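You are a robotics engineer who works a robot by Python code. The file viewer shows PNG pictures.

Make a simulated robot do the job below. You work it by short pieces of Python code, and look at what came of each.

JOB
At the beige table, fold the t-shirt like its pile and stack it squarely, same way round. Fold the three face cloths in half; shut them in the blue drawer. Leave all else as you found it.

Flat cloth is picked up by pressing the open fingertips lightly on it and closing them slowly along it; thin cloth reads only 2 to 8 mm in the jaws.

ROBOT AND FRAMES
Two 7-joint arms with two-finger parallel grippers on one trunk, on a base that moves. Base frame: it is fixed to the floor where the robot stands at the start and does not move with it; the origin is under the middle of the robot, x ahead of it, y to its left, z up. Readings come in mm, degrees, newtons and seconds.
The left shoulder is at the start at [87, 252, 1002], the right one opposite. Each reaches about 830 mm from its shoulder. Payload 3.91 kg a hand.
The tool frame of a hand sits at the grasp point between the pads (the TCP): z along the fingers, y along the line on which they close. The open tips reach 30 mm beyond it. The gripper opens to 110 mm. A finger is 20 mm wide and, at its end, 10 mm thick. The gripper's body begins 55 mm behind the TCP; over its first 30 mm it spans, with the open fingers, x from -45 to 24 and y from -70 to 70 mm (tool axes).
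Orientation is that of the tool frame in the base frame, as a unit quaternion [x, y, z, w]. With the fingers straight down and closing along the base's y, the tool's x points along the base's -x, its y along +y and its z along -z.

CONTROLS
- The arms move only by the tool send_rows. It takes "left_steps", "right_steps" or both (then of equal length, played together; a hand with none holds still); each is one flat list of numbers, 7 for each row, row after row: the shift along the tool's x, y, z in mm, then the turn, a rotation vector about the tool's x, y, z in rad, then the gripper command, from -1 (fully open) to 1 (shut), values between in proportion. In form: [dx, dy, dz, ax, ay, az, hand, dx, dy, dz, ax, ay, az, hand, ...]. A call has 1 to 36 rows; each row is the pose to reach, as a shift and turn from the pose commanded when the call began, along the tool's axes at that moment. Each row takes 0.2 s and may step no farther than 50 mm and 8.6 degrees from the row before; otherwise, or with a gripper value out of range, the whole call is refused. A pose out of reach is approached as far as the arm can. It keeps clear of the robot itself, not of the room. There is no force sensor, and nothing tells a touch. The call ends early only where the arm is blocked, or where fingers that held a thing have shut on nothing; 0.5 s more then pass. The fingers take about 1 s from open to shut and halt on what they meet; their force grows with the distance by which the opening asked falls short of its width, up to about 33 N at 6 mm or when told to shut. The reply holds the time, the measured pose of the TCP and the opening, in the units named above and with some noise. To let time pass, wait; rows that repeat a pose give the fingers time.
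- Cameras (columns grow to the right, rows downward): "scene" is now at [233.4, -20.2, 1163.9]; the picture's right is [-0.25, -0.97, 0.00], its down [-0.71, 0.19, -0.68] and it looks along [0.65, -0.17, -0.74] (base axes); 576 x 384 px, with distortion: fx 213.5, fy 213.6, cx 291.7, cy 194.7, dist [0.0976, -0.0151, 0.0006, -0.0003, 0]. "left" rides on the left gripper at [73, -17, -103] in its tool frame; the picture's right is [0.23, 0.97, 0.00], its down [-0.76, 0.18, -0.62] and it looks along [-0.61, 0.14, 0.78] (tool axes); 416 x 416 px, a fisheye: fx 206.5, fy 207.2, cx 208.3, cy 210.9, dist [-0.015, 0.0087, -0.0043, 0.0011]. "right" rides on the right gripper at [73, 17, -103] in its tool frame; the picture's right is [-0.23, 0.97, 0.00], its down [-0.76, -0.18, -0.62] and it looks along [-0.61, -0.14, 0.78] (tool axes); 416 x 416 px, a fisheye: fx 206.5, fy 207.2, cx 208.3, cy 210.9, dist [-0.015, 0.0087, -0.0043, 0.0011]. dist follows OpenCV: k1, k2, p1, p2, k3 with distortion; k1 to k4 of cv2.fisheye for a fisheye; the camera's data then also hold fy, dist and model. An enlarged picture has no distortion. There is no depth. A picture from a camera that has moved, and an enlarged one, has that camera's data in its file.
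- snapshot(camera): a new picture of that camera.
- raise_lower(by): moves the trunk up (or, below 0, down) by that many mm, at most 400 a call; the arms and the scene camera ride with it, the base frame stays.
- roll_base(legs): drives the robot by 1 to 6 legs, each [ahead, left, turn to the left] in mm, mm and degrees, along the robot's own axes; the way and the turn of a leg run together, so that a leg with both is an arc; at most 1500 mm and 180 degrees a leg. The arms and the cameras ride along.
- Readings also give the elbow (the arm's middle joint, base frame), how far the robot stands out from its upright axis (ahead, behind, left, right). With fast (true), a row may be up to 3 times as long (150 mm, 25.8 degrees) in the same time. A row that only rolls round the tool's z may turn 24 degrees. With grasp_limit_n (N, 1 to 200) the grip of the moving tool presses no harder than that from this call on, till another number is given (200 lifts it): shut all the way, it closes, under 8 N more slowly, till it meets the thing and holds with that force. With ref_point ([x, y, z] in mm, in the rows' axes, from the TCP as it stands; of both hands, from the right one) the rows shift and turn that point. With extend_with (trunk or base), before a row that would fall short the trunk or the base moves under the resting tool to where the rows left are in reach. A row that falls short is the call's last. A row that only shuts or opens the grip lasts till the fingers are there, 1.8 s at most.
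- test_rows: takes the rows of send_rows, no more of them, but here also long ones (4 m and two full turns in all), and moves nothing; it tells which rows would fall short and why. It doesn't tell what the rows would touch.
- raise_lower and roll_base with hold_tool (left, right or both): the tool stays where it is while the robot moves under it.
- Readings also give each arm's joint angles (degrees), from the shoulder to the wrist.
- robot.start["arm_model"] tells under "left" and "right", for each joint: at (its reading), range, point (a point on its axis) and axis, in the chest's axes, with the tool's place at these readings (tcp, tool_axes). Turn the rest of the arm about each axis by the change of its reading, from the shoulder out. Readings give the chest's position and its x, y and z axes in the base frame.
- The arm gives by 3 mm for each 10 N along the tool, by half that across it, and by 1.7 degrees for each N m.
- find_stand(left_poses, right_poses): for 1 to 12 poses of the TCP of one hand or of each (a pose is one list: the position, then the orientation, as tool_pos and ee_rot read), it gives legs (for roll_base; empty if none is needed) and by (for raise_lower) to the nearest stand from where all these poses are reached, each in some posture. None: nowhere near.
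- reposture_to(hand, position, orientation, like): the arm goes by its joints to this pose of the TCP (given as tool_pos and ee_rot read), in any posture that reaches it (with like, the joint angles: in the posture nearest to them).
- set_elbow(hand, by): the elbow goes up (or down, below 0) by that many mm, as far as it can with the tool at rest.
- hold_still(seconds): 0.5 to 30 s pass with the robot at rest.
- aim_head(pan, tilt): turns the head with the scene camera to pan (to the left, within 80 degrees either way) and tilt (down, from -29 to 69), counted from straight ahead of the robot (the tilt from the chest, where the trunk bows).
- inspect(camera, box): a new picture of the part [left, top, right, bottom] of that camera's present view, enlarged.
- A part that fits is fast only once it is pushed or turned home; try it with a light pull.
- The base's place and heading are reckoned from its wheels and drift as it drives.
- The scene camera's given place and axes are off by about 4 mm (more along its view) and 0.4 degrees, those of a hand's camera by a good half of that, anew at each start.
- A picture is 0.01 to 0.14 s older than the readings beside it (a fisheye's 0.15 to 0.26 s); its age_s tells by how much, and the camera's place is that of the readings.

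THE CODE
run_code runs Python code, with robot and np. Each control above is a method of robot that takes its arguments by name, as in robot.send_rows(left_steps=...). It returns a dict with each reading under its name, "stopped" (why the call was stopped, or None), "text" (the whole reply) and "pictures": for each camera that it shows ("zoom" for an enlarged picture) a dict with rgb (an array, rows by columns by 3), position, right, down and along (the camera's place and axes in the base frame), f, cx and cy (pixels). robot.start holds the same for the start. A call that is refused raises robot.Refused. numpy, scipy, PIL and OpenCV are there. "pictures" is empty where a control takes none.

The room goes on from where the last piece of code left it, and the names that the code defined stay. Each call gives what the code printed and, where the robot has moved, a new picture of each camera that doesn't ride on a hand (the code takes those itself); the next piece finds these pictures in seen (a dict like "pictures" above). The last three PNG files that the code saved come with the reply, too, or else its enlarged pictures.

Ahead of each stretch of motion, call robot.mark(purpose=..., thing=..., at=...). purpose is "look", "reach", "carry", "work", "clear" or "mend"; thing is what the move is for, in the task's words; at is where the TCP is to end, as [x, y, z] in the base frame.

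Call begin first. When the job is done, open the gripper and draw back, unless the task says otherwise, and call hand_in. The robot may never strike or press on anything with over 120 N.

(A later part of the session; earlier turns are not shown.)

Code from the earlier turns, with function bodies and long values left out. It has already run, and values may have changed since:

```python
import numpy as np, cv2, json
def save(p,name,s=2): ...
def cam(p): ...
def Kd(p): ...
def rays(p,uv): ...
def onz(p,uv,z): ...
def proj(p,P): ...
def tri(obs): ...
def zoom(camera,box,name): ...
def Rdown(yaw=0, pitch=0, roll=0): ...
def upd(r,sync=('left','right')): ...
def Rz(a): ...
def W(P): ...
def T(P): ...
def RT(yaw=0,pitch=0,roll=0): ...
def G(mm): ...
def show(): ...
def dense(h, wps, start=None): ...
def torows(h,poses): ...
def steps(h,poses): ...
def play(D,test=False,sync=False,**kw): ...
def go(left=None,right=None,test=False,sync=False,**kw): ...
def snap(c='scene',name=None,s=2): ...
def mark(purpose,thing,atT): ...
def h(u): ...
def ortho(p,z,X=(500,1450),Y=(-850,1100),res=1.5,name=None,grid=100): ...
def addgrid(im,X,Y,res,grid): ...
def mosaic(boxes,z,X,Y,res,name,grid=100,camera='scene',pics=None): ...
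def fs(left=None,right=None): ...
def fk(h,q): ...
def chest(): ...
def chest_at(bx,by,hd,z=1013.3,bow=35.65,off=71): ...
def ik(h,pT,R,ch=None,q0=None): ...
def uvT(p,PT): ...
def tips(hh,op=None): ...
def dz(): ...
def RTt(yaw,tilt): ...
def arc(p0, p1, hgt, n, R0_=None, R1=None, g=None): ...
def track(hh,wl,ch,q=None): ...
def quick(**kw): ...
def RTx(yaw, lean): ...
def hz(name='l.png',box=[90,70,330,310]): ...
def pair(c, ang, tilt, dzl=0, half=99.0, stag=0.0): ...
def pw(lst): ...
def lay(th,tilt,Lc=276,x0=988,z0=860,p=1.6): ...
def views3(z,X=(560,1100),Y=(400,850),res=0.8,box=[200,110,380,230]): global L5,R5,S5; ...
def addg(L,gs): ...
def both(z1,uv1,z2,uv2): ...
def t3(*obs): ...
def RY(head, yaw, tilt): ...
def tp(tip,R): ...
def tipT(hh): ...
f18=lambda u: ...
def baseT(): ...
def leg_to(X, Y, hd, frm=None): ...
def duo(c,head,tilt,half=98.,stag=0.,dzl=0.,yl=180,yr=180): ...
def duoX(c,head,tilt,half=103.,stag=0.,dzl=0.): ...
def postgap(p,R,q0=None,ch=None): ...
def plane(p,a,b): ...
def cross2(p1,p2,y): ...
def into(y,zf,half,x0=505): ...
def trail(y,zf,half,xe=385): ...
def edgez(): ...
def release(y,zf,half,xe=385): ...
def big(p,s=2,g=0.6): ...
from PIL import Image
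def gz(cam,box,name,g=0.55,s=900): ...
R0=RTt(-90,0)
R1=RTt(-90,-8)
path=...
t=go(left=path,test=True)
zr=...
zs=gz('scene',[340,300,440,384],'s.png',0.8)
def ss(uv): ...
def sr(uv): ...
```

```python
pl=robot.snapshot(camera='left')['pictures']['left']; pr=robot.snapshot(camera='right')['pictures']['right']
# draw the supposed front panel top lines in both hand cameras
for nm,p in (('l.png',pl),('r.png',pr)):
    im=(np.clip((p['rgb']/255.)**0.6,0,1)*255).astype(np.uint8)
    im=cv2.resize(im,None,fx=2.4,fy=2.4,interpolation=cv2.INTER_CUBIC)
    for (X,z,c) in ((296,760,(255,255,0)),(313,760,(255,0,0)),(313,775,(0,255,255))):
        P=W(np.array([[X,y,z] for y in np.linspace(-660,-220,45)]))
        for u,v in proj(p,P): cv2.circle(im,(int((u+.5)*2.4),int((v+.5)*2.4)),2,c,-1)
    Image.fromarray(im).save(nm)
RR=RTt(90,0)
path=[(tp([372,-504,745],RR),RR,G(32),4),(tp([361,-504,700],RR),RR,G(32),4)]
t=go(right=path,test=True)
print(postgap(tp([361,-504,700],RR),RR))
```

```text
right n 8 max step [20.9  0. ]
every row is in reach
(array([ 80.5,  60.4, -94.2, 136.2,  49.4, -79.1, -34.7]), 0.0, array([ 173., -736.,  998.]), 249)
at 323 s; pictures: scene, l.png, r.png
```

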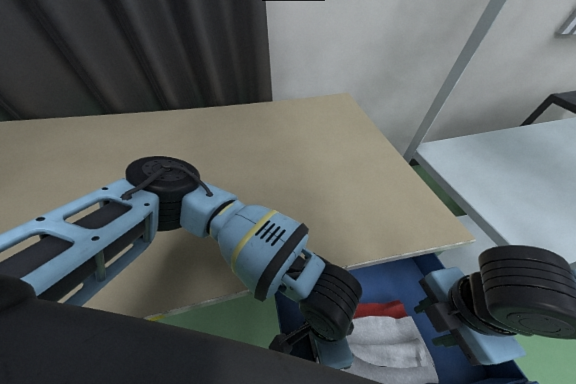

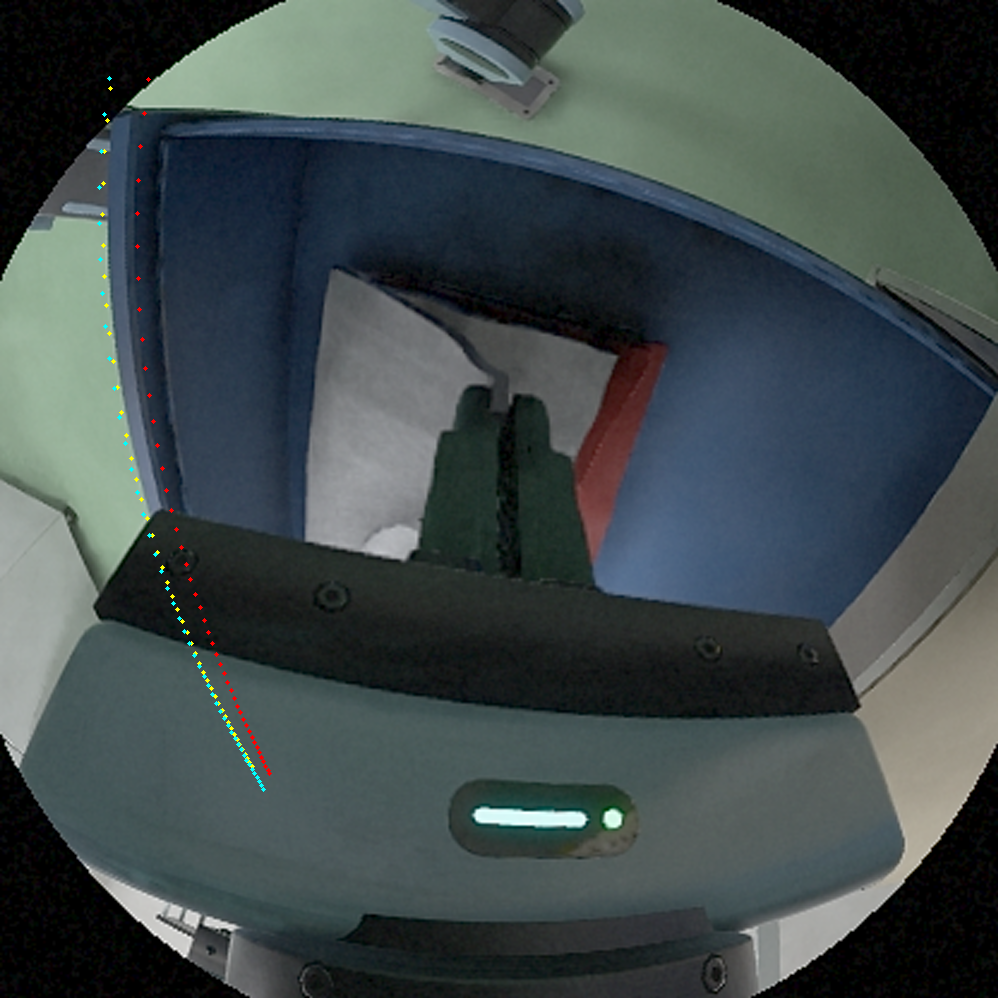

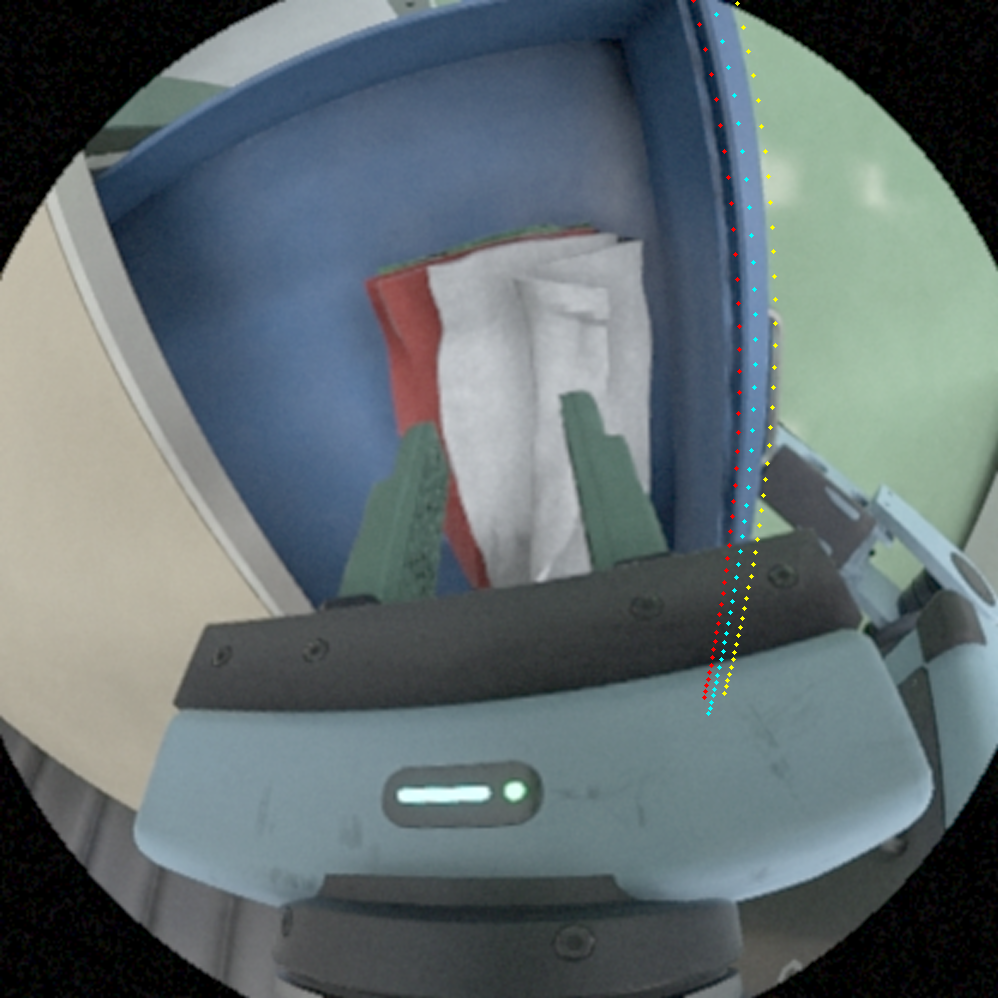

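```python
mark('mend','white face cloth',list(tp([361,-504,700],RR)))
r=go(right=path)
show()
zr=gz('right',[130,110,290,270],'r.png',0.8)
zs=gz('scene',[340,300,440,384],'s.png',0.8)
```

```text
left T [ 432.3 -315.7  764.8] cmd [ 432.2 -316.   764.7] z [-0.14, -0.0, -0.99] y [0.99, -0.0, -0.14] open 2.8 elbow [ 662.  -89. 1008.] j [100.7, 7.6, -105.7, 115.5, 71.5, -76.0, 46.2]
right T [ 361.  -504.2  730.4] cmd [ 361. -504.  730.] z [-0.0, -0.0, -1.0] y [-1.0, -0.0, 0.0] open 32.2 elbow [ 174. -736.  998.] j [80.9, 60.2, -94.7, 136.2, 49.5, -79.1, -34.5]
base T [ 202.9 -173.5] hdg -9.6 chest [ 247.6 -189.  1126.7] trunk [-381.0, 133.0] clock 324.8 stopped None
at 325 s; pictures: scene, r.png, s.png
```

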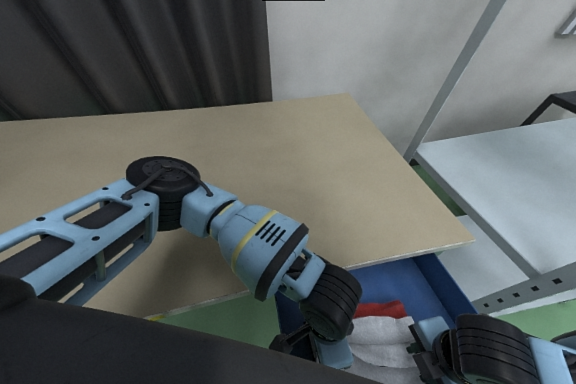

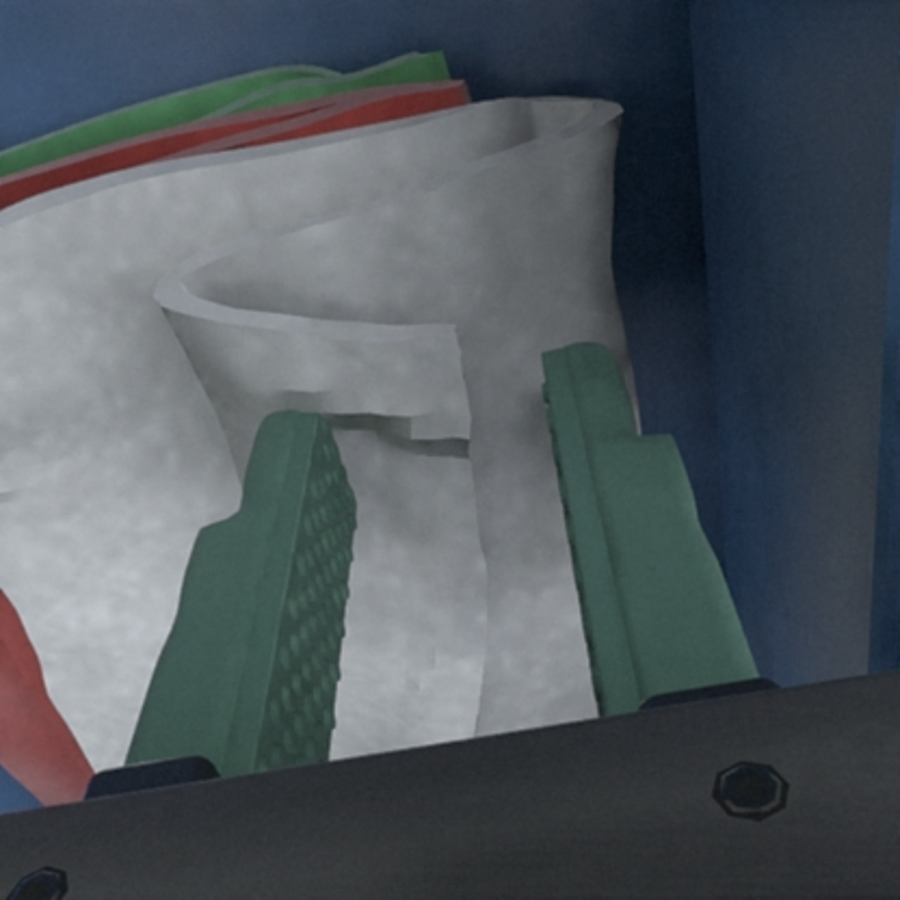

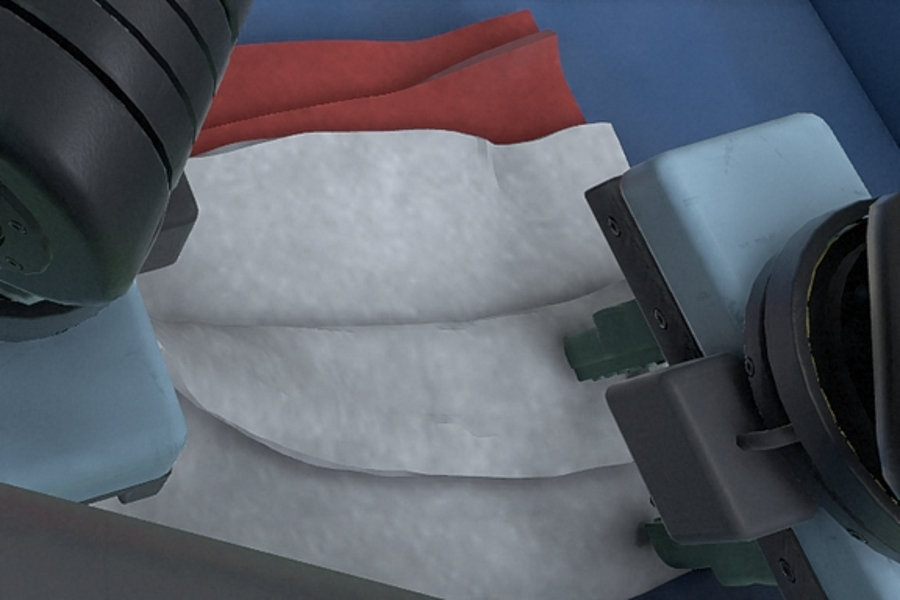

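```python
print('flap corner',t3((zr,sr((456,326))),(pr,((608+.5)/2.4-.5,(289+.5)/2.4-.5))))
print('pleat',t3((zr,sr((470,440))),(pr,((608+.5)/2.4-.5,(318+.5)/2.4-.5))))
print('fold corner',t3((zr,sr((622,107))),(pr,((642+.5)/2.4-.5,(241+.5)/2.4-.5))))
print('roll',t3((zr,sr((157,295))),(pr,((516+.5)/2.4-.5,(278+.5)/2.4-.5))))
print('red fold corner',t3((zr,sr((467,83))),(pr,((596+.5)/2.4-.5,(229+.5)/2.4-.5))))
def atz(p,uv,z):
    d=(p['along']+np.array(p['right'])*(uv[0]-p['cx'])/p['f']+np.array(p['down'])*(uv[1]-p['cy'])/p['f'])
    o=np.array(p['position']); return T(o+d*(z-o[2])/d[2]).round(1)
for z in (690,695,700,705): print(z,atz(zr,sr((456,326)),z),atz(zr,sr((470,440)),z),atz(zr,sr((322,414)),z),atz(zr,sr((543,354)),z))
```

```text
flap corner ([355.5, -516.3, 699.4], [0.9, 0.9])
pleat ([357.6, -501.8, 704.4], [0.4, 0.4])
fold corner ([325.4, -530.7, 662.6], [0.1, 0.1])
roll ([398.1, -528.2, 692.1], [0.3, 0.3])
red fold corner ([349.0, -539.8, 658.8], [0.8, 0.8])
690 [ 356.7 -513.   690. ] [ 358.8 -493.   690. ] [ 381.  -503.1  690. ] [ 344.6 -505.4  690. ]
695 [ 356.3 -515.2  695. ] [ 358.3 -495.9  695. ] [ 379.7 -505.7  695. ] [ 344.6 -507.9  695. ]
700 [ 355.9 -517.4  700. ] [ 357.8 -498.8  700. ] [ 378.5 -508.2  700. ] [ 344.6 -510.4  700. ]
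705 [ 355.5 -519.6  705. ] [ 357.3 -501.7  705. ] [ 377.2 -510.8  705. ] [ 344.6 -512.9  705. ]
at 325 s; pictures: none, as the robot has not moved
```

```python
mark('mend','white face cloth',list(tp([360,-504,690],RR)))
r=go(right=[(tp([360,-504,690],RR),None,None,2)])
show()
zr=gz('right',[130,110,290,270],'r.png',0.8)
zs=gz('scene',[340,300,440,384],'s.png',0.8)
```

```text
left T [ 432.3 -315.7  764.8] cmd [ 432.2 -316.   764.7] z [-0.14, -0.0, -0.99] y [0.99, -0.0, -0.14] open 2.8 elbow [ 662.  -89. 1008.] j [100.7, 7.6, -105.7, 115.5, 71.5, -76.0, 46.2]
right T [ 360.3 -504.   720.3] cmd [ 360. -504.  720.] z [-0.0, -0.0, -1.0] y [-1.0, -0.0, 0.0] open 32.2 elbow [ 174. -735.  994.] j [79.8, 59.8, -95.2, 134.9, 48.1, -78.1, -34.7]
base T [ 202.9 -173.5] hdg -9.6 chest [ 247.5 -189.  1126.7] trunk [-381.0, 133.0] clock 325.6 stopped None
at 326 s; pictures: scene, r.png, s.png
```

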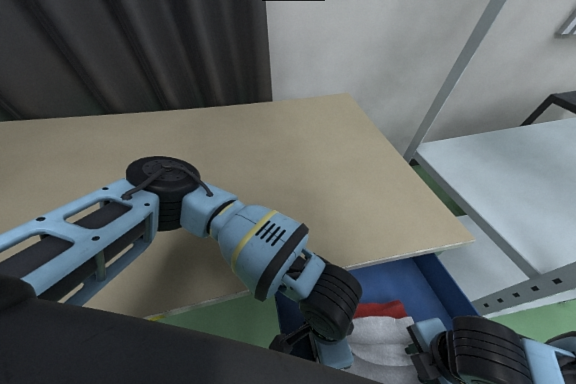

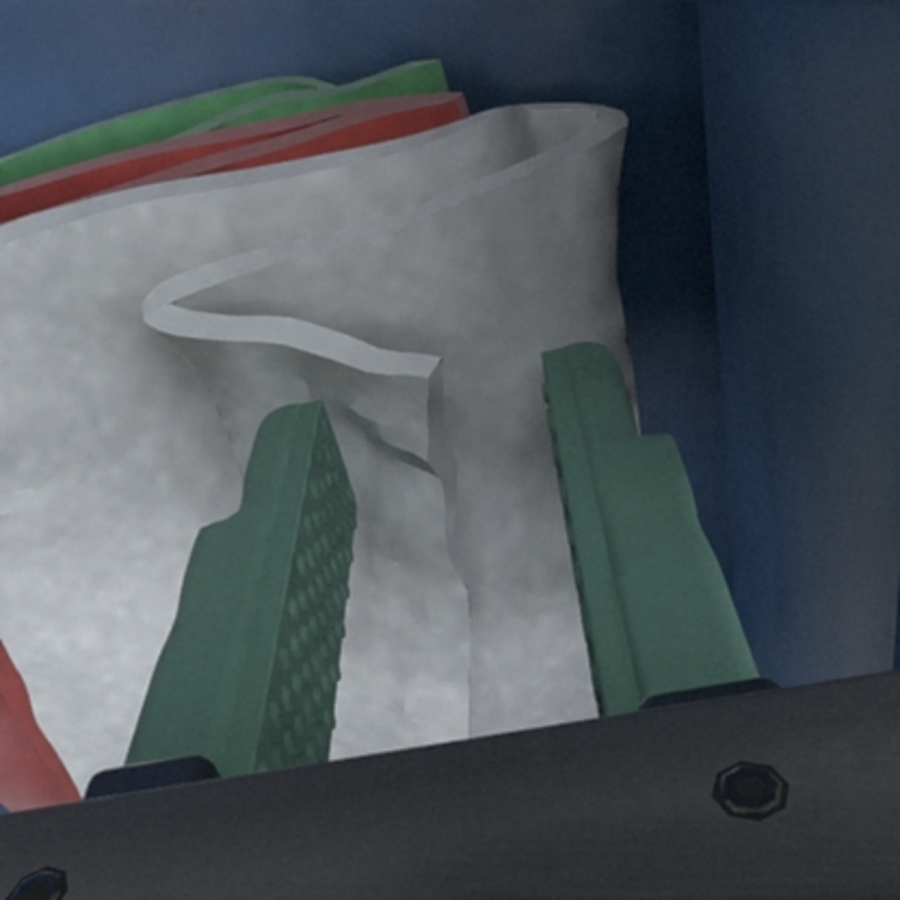

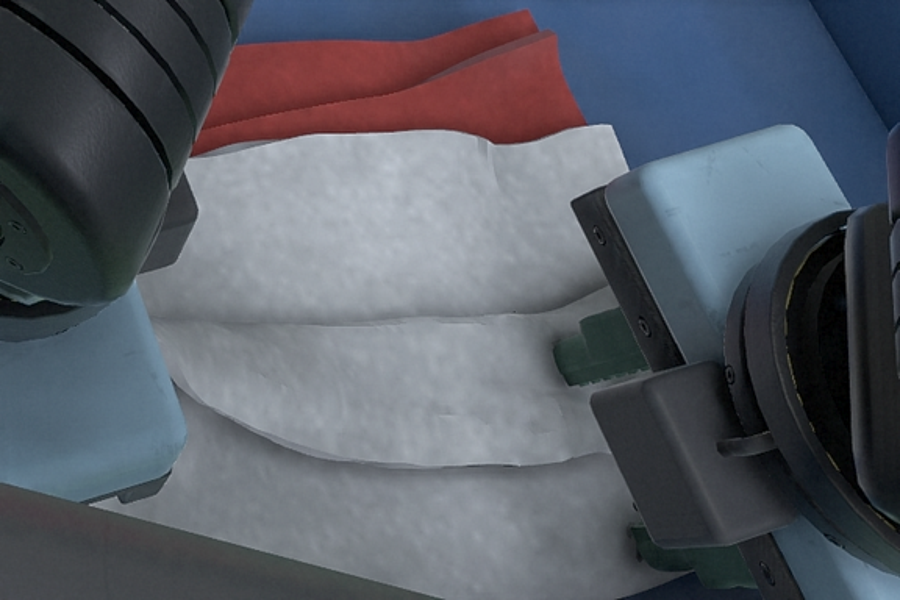

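```python
mark('mend','white face cloth',list(tp([374,-504,691],RR)))
r=go(right=[(tp([374,-504,691],RR),None,1,7),(None,None,1,1)])
show()
zr=gz('right',[130,110,290,270],'r.png',0.8)
zs=gz('scene',[340,300,440,384],'s.png',0.8)
```

```text
left T [ 432.3 -315.7  764.8] cmd [ 432.2 -316.   764.7] z [-0.14, -0.01, -0.99] y [0.99, 0.0, -0.14] open 2.8 elbow [ 662.  -89. 1008.] j [100.7, 7.6, -105.7, 115.5, 71.5, -76.0, 46.2]
right T [ 374.1 -504.5  721.5] cmd [ 374. -504.  721.] z [-0.0, -0.0, -1.0] y [-1.0, -0.0, 0.0] open 2.6 elbow [ 184. -734.  992.] j [80.7, 58.2, -94.3, 133.1, 49.9, -78.5, -35.5]
base T [ 202.9 -173.5] hdg -9.6 chest [ 247.5 -189.1 1126.7] trunk [-381.0, 133.0] clock 328.0 stopped None
at 328 s; pictures: scene, r.png, s.png
```

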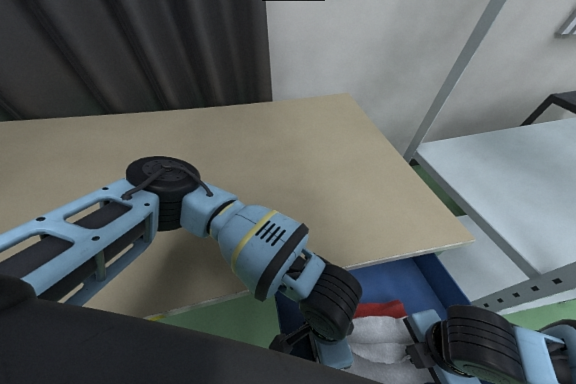

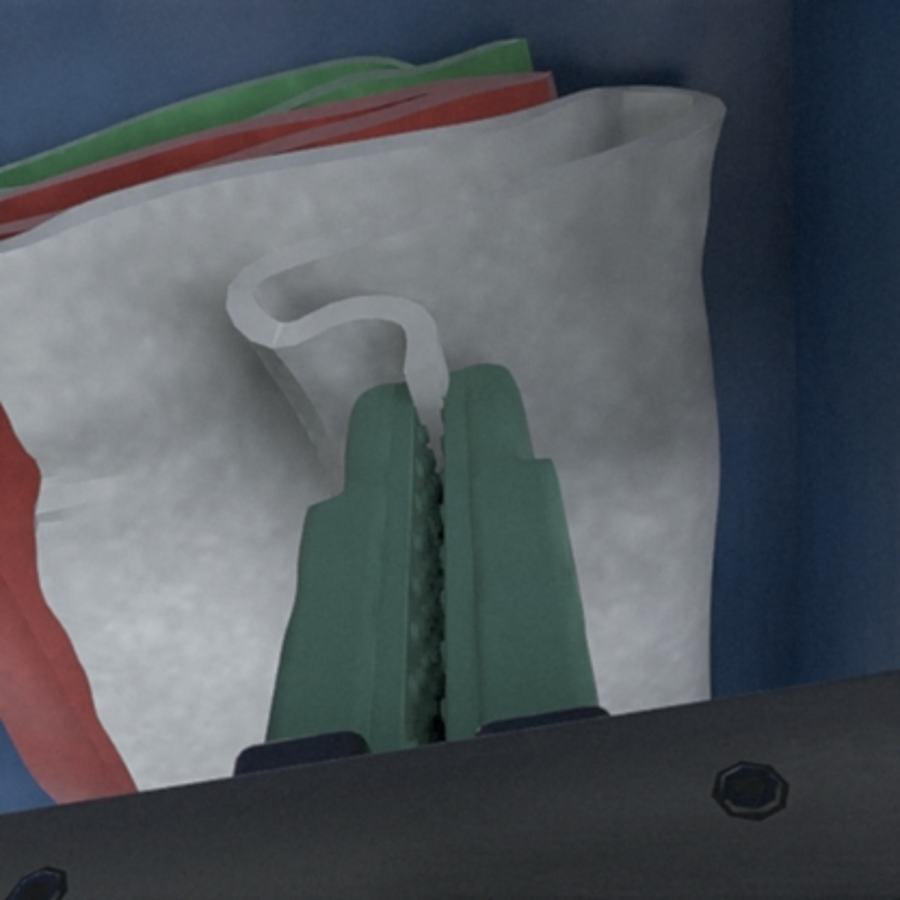

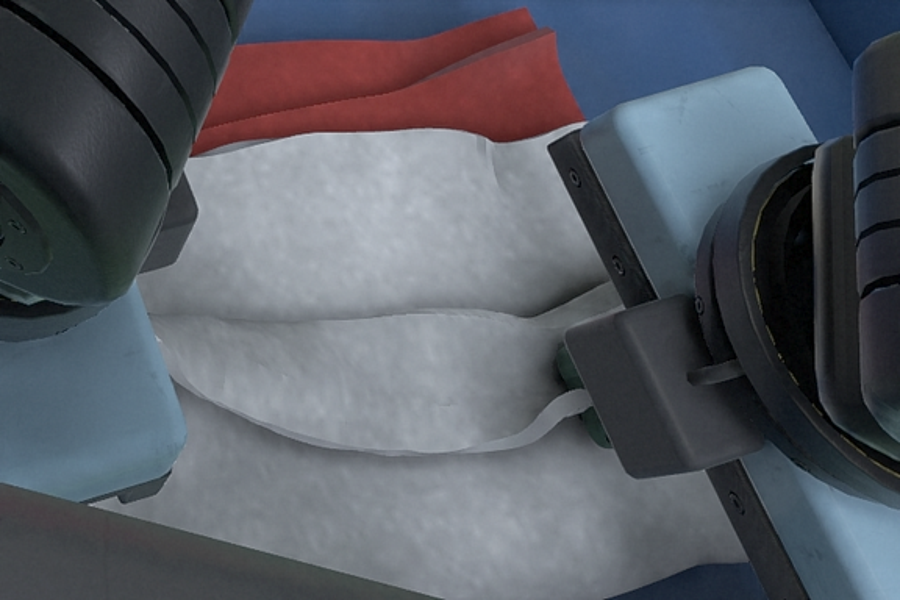

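```python
R2=RTt(90,-8)
mark('mend','white face cloth',list(tp([414,-523,722],R2)))
pr_=[(tp([382,-510,728],RR),RR,None,3),(tp([414,-523,722],R2),R2,None,4)]
pl_=[(tp([430,-316,732],R1),R1,None,3),(tp([436,-316,722],R1),R1,None,4)]
t=go(left=pl_,right=pr_,test=True)
if 'every row is in reach' in t['text']:
    r=go(left=pl_,right=pr_)
    show()
    zl=gz('left',[90,100,290,300],'l.png')
    zr=gz('right',[110,90,310,290],'r.png',0.8)
    zs=gz('scene',[320,290,440,384],'s.png',0.8)
```

```text
left n 7 max step [3.7 0. ]
right n 7 max step [17.8  2. ]
every row is in reach
left T [ 440.5 -316.2  751.7] cmd [ 440.2 -316.   751.7] z [-0.14, -0.01, -0.99] y [0.99, 0.0, -0.14] open 2.8 elbow [ 663.  -84. 1002.] j [99.7, 8.4, -106.7, 113.7, 70.5, -74.7, 44.2]
right T [ 418.4 -522.9  752.1] cmd [ 418.2 -523.   751.7] z [-0.14, 0.0, -0.99] y [-0.99, -0.0, 0.14] open 2.6 elbow [ 227. -731. 1006.] j [88.7, 52.8, -90.7, 124.2, 67.2, -85.7, -42.1]
base T [ 202.9 -173.5] hdg -9.6 chest [ 247.  -189.1 1127. ] trunk [-381.0, 133.0] clock 329.9 stopped None
at 330 s; pictures: scene, l.png, r.png, s.png
```

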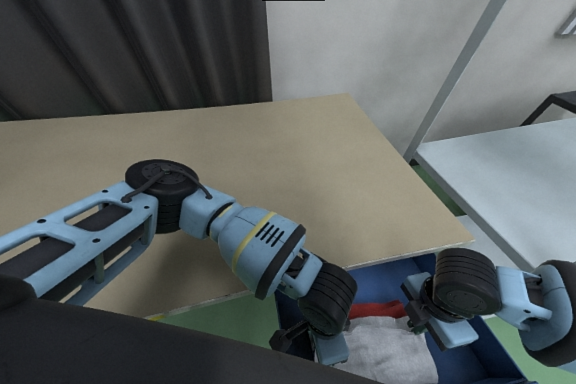

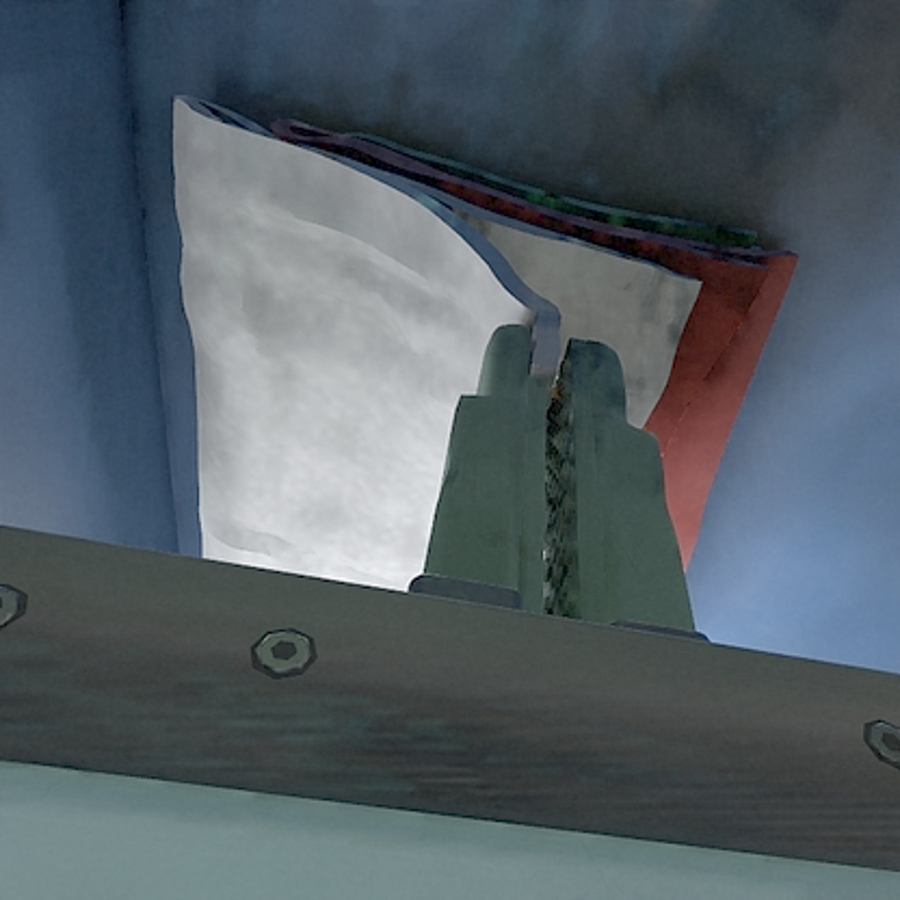

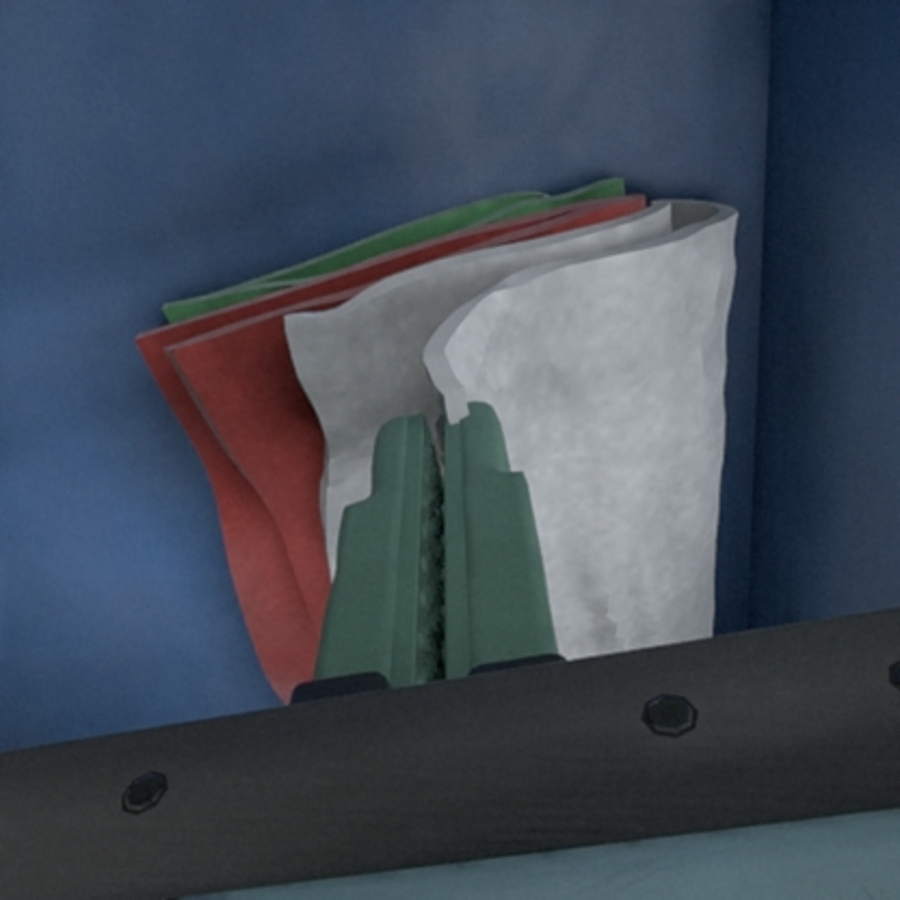

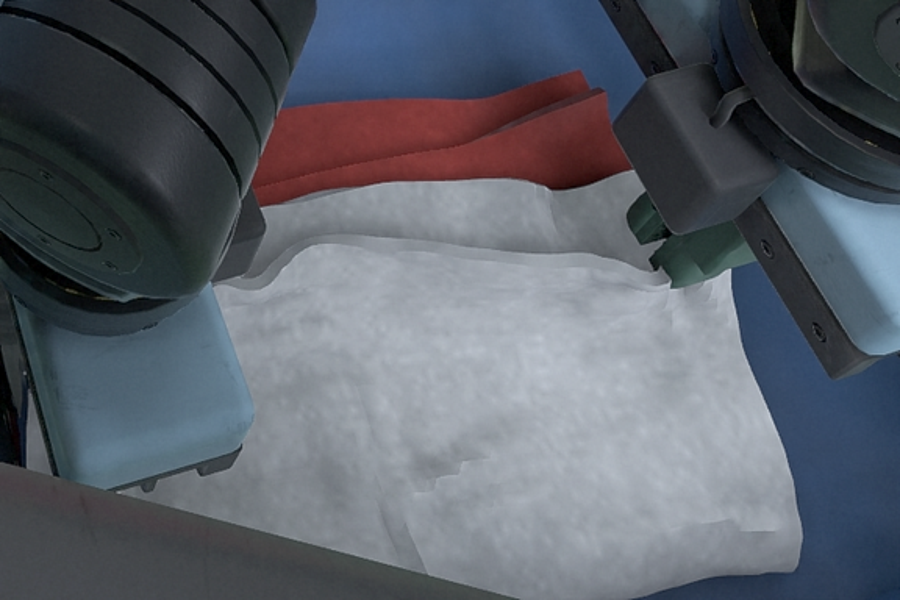

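```python
mark('mend','white face cloth',list(tp([446,-316,694],R1)))
pr_=[(tp([428,-524,698],R2),R2,None,3)]
pl_=[(tp([446,-316,694],R1),R1,None,3)]
r=go(left=pl_,right=pr_)
show()
zl=gz('left',[90,100,290,300],'l.png')
zr=gz('right',[110,90,310,290],'r.png',0.8)
zs=gz('scene',[320,290,440,384],'s.png',0.8)
```

```text
left T [ 450.5 -316.   723.7] cmd [ 450.2 -316.   723.7] z [-0.14, -0.01, -0.99] y [0.99, 0.0, -0.14] open 2.8 elbow [659. -78. 989.] j [97.4, 9.1, -108.5, 110.0, 68.4, -72.5, 41.1]
right T [ 432.1 -524.   727.5] cmd [ 432.2 -524.   727.7] z [-0.14, 0.0, -0.99] y [-0.99, -0.0, 0.14] open 2.6 elbow [ 237. -724.  994.] j [87.0, 50.1, -91.4, 119.0, 65.4, -83.6, -43.9]
base T [ 202.9 -173.5] hdg -9.6 chest [ 247.1 -189.  1127. ] trunk [-381.0, 133.0] clock 330.9 stopped None
at 331 s; pictures: scene, l.png, r.png, s.png
```

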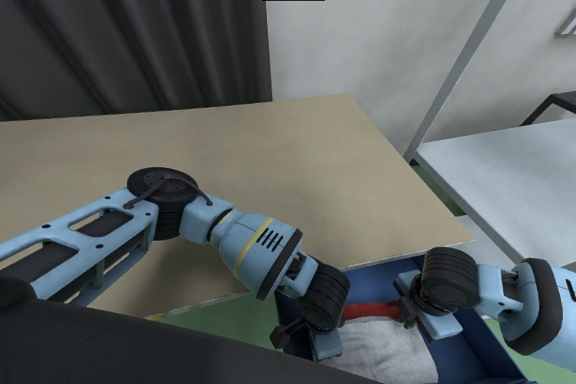

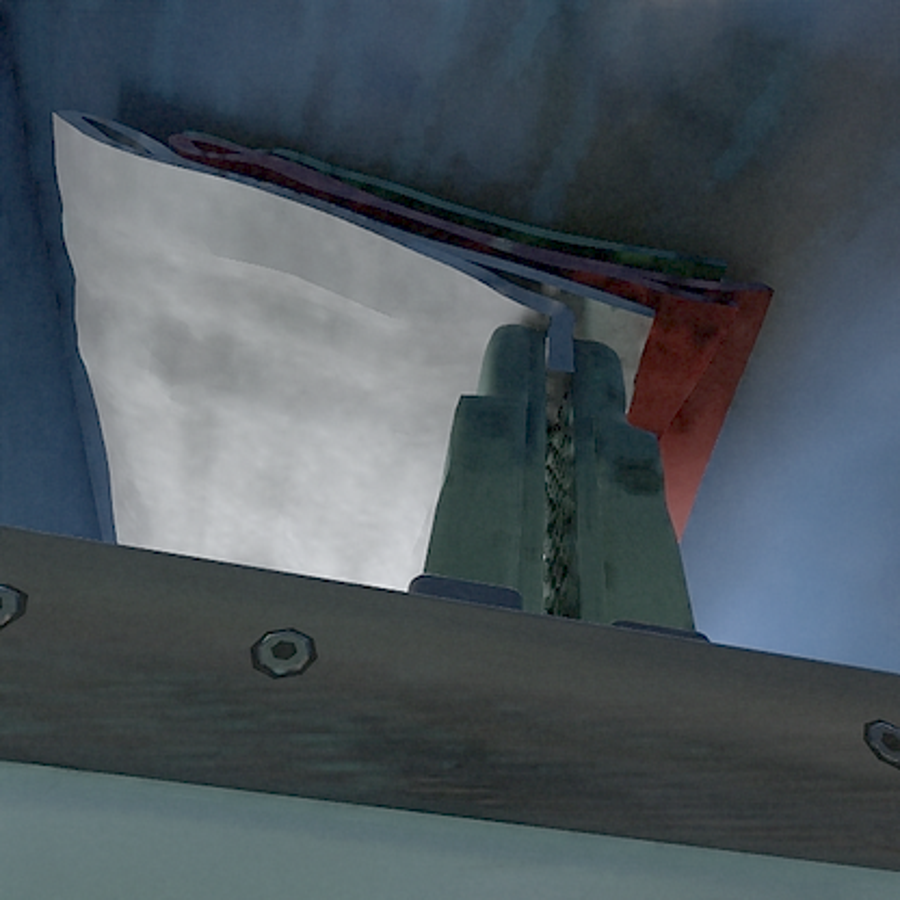

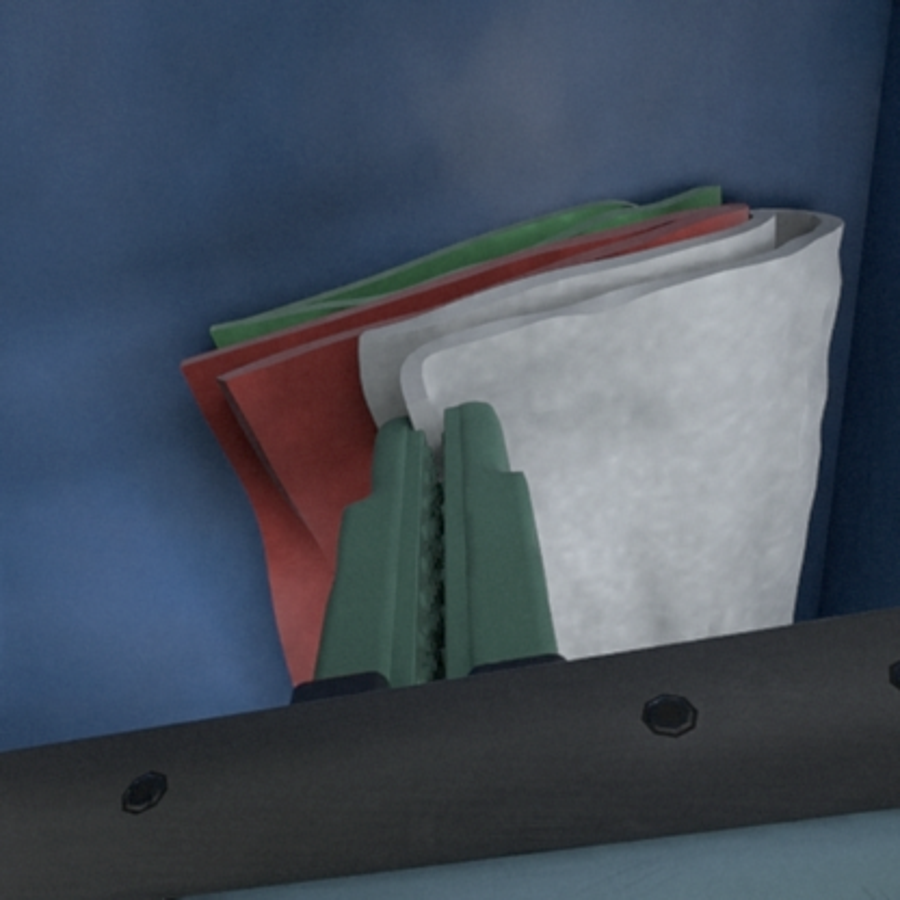

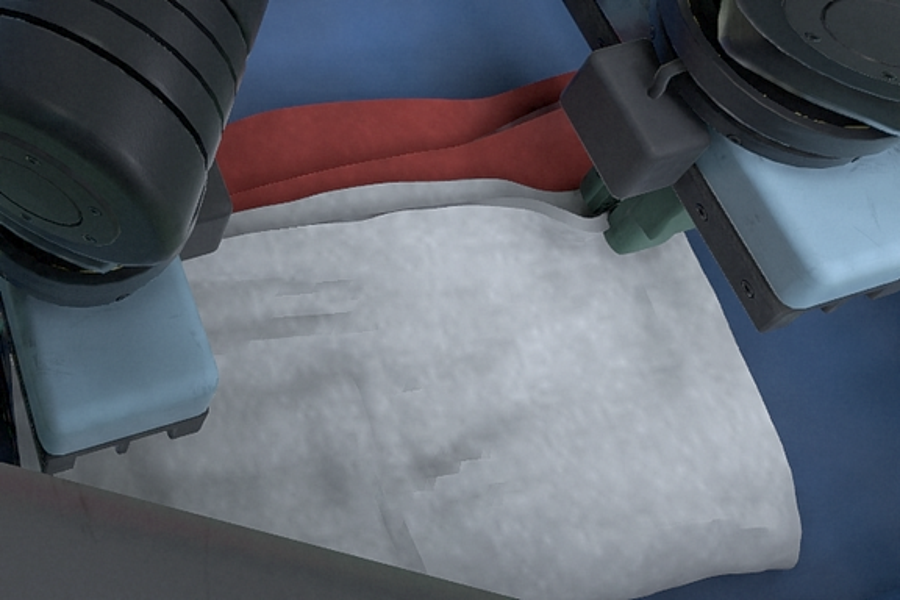

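```python
Ra=RTt(-90,-3); Rb=RTt(-90,5); Rc=RTt(90,-4)
mark('clear','white face cloth',list(tp([455,-316,790],Rb)))
pl_=[(tp([457,-316,694],Ra),Ra,G(26),3),(tp([473,-316,700],Rb),Rb,G(26),3),(tp([455,-316,790],Rb),Rb,G(40),4)]
pr_=[(tp([439,-524,698],Rc),Rc,G(26),3),(tp([456,-524,704],RR),RR,G(26),3),(tp([440,-530,795],RR),RR,G(34),4)]
t=go(left=pl_,right=pr_,test=True)
if 'every row is in reach' in t['text']:
    r=go(left=pl_,right=pr_)
    show()
    zl=gz('left',[90,90,290,290],'l.png')
    zr=gz('right',[130,90,310,270],'r.png',0.8)
    zs=gz('scene',[290,290,440,384],'s.png',0.8)
```

```text
left n 10 max step [33.6  2.7]
right n 10 max step [34.   1.3]
every row is in reach
left T [ 452.3 -315.7  820.2] cmd [ 452.4 -316.   819.9] z [0.08, -0.0, -1.0] y [1.0, 0.0, 0.08] open 40.0 elbow [ 666. -113. 1054.] j [108.8, 4.3, -103.3, 120.9, 71.5, -86.9, 54.4]
right T [ 439.9 -529.9  825.3] cmd [ 440. -530.  825.] z [0.0, -0.0, -1.0] y [-1.0, 0.0, -0.0] open 35.0 elbow [ 217. -743. 1038.] j [95.3, 56.6, -84.9, 131.3, 70.9, -87.6, -40.8]
base T [ 202.9 -173.5] hdg -9.6 chest [ 247.5 -189.2 1126.7] trunk [-381.0, 133.0] clock 333.6 stopped None
at 334 s; pictures: scene, l.png, r.png, s.png
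```

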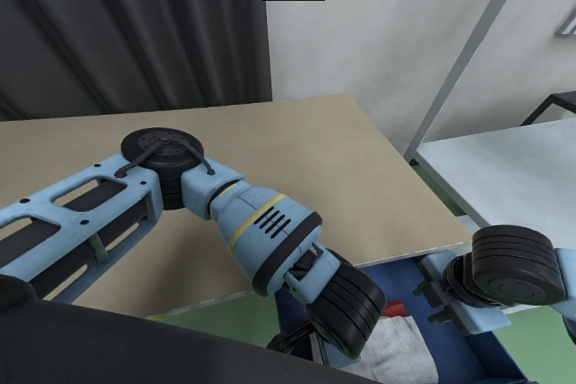

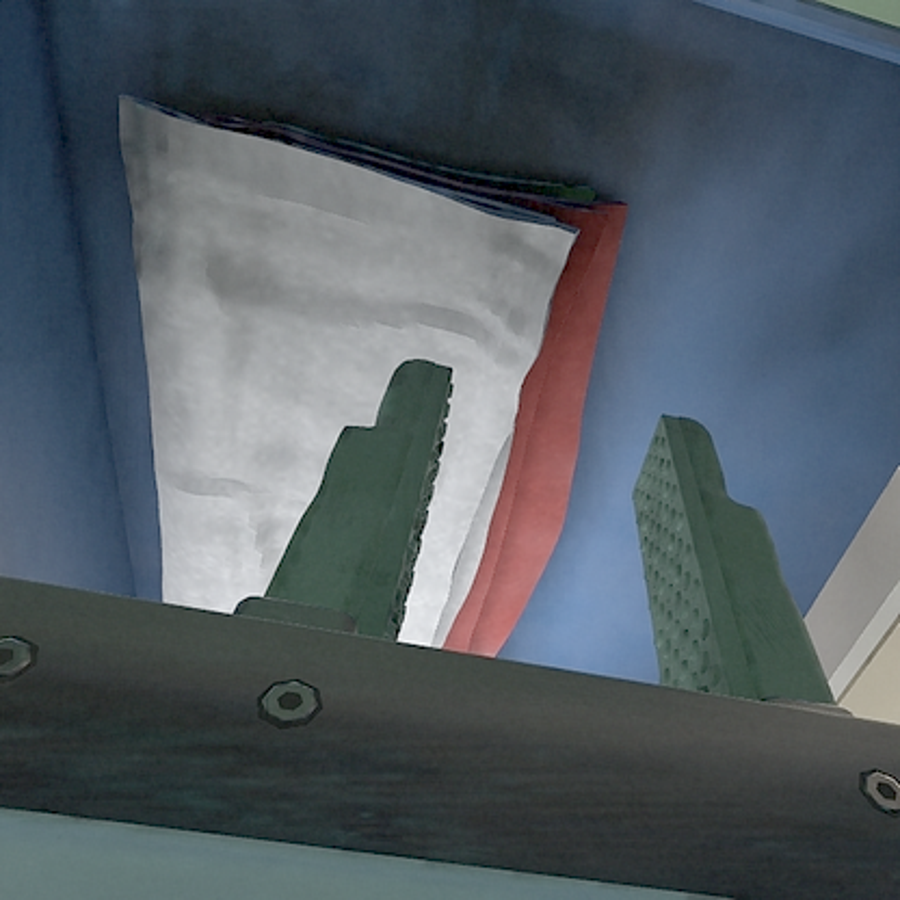

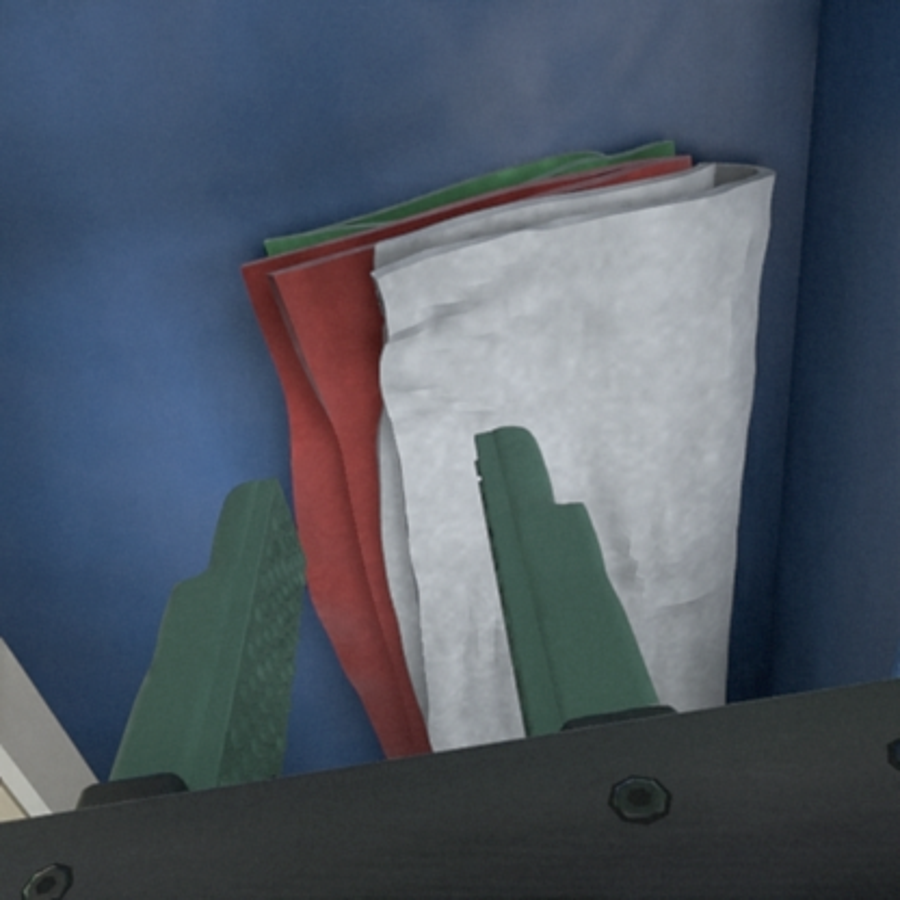

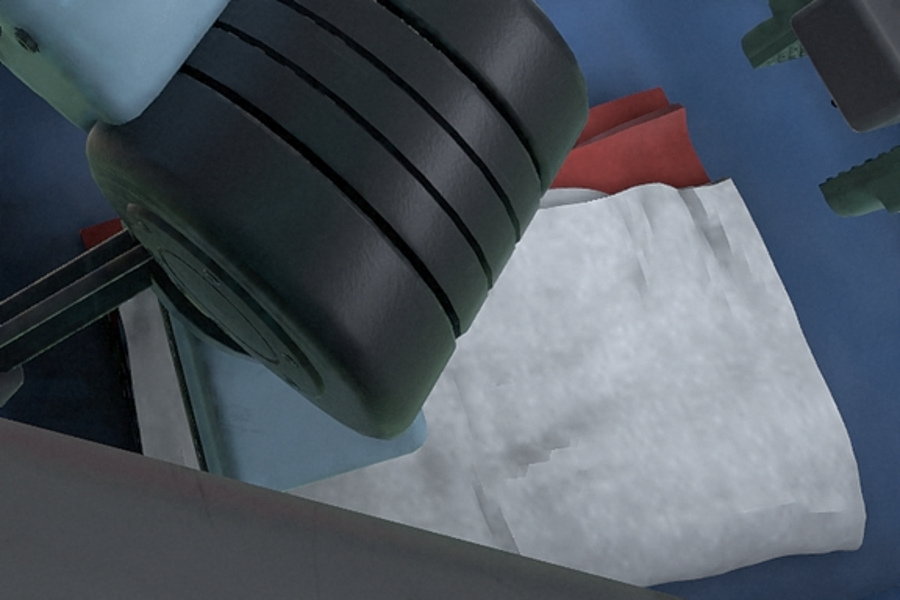

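```python
o=ortho(zl,682,X=(300,520),Y=(-420,-250),res=0.3,name='l.png',grid=20)
o=ortho(zr,682,X=(300,520),Y=(-580,-330),res=0.3,name='r.png',grid=20)
RH=RTt(90,62)
pr_=[([372,-600,842],RTt(90,36),G(34),6),([275,-622,820],RTt(90,62),G(34),5),([215,-545,768],RTt(90,66),G(34),4),([208,-448,732],RH,G(34),4)]
RL=RTt(-90,10)
pl_=[([480,-270,890],RTt(-90,8),G(50),4),([560,-120,930],RTt(-75,15),G(60),6),(None,None,None,9)]
t=go(left=pl_,right=pr_,test=True)
for p,R,_,_ in pr_: print(postgap(p,R))
```

```text
left n 19 max step [39.3  2.8]
right n 19 max step [31.7  6. ]
left hand would fall short: row 7, 8, 9, 10, 11, 12, 13, 14, 15, 16, 17, 18, 19 (row 7: joint 4 at its end (1 is at the shoulder); short by 18.0 mm and 1.0 degrees; the last pose is in reach with the trunk moved by 100.0 mm; with extend_with the robot looks for a place from which the rows are in reach)
right hand would fall short: row 4, 5, 6, 7, 8, 9, 10, 11, 12, 13, 14, 15, 16, 17, 18, 19 (row 4: joint 4 at its end (1 is at the shoulder); short by 7.0 mm and 2.0 degrees; another posture of the arm reaches the last pose; with extend_with the robot looks for a place from which the rows are in reach)
(array([ 30.2, 100. , -40.4, 143. ,  32.5, -29.9, -36.9]), 18.8, array([  34., -733., 1157.]), 250)
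(array([ 104.8,  120. , -137.5,  137.1,   69.2,   15.2, -111.9]), 0.0, array([-107., -630., 1131.]), 378)
(array([  52.3,   91.5, -124.1,  131.5,  -99.3,  -63. ,   44.3]), 0.0, array([   5., -722., 1095.]), 424)
(array([  59.2,   64.8, -146. ,  131.5,  -84.8,  -84.6,   23.9]), 0.0, array([  83., -715.,  969.]), 366)
at 334 s; pictures: scene, l.png, r.png
```

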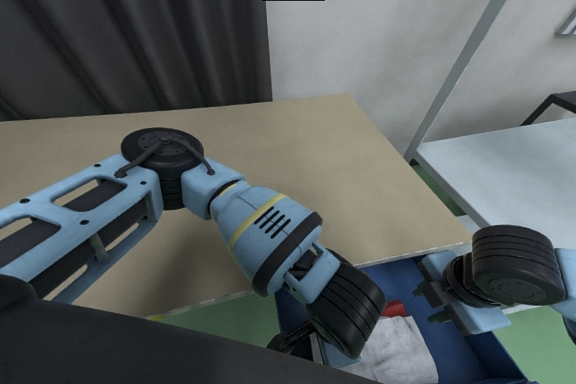

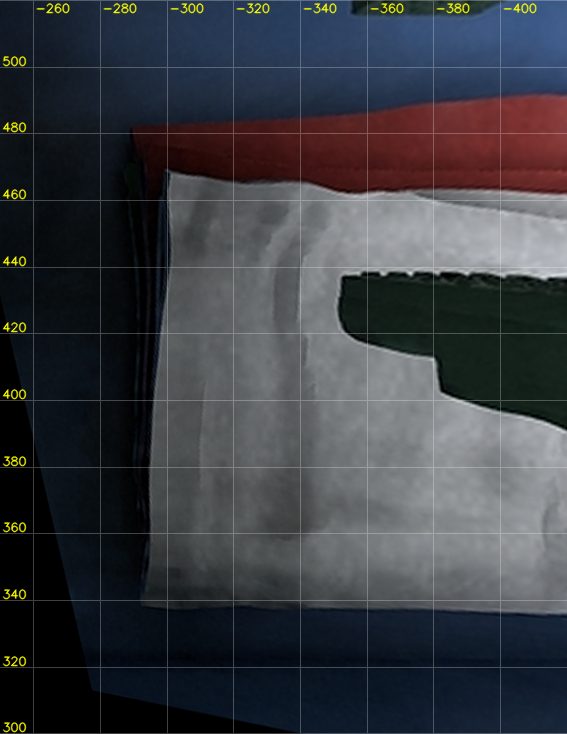

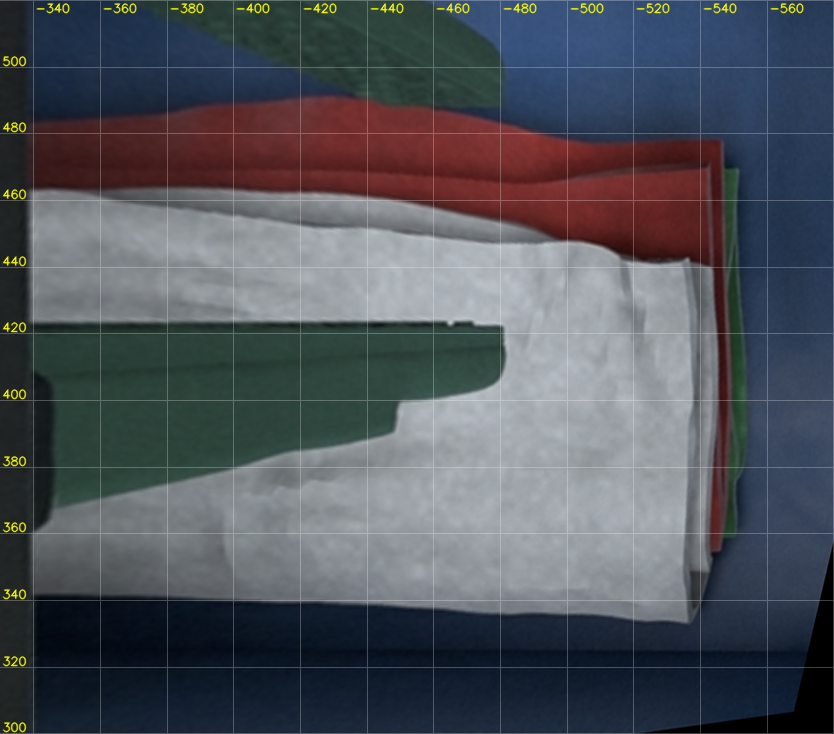

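```python
c,A=chest()
for h_ in ('left','right'):
    q=np.array(robot.hold_still.__self__.start['arm_model'][h_]['at']) if False else None
import itertools
pts=T(c+fk('right',[95.3,56.6,-84.9,131.3,70.9,-87.6,-40.8])[2]@A.T); print(pts.round())
ptsl=T(c+fk('left',[108.8,4.3,-103.3,120.9,71.5,-86.9,54.4])[2]@A.T); print(ptsl.round())
prA=[([490,-620,850],RTt(90,28),G(34),4),([375,-642,836],RTt(90,58),G(34),5),([265,-625,815],RTt(90,68),G(34),4),([215,-545,768],RTt(90,66),G(34),4),([208,-448,732],RH,G(34),4)]
t=go(right=prA,test=True)
for p,R,_,_ in prA: print(postgap(p,R))
pl_=[([490,-290,880],RTt(-90,4),G(50),4),([640,-200,915],RTt(-80,5),G(60),6),(None,None,None,11)]
t=go(left=pl_,test=True)
```

```text
[[ 186. -361. 1117.]
 [ 156. -425. 1117.]
 [ 166. -522. 1095.]
 [ 218. -743. 1038.]
 [ 303. -688. 1024.]
 [ 440. -530. 1015.]
 [ 440. -530.  960.]]
[[ 341.  -32. 1117.]
 [ 371.   31. 1117.]
 [ 463.   -4. 1100.]
 [ 666. -113. 1054.]
 [ 605. -193. 1035.]
 [ 437. -315. 1010.]
 [ 442. -315.  955.]]
right n 21 max step [39.  7.]
every row is in reach
(array([ 93.1,  73.1, -81.8, 129.3,  57.5, -58.9, -52.9]), 0.0, array([ 127., -754., 1068.]), 183)
(array([ 118.4,  105.6, -134. ,  137.6,  -15.4,  -14.2,  -12.2]), 0.0, array([ -46., -690., 1096.]), 277)
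(array([ 115.3,  126.2, -146. ,  132.6,   37.9,   18.6,  -85.6]), 0.0, array([-130., -598., 1102.]), 393)
(array([  52.3,   91.5, -124.1,  131.5,  -99.3,  -63. ,   44.3]), 0.0, array([   5., -722., 1095.]), 424)
(array([  59.2,   64.8, -146. ,  131.5,  -84.8,  -84.6,   23.9]), 0.0, array([  83., -715.,  969.]), 366)
left n 21 max step [40.5  1.7]
every row is in reach
at 334 s; pictures: scene
```

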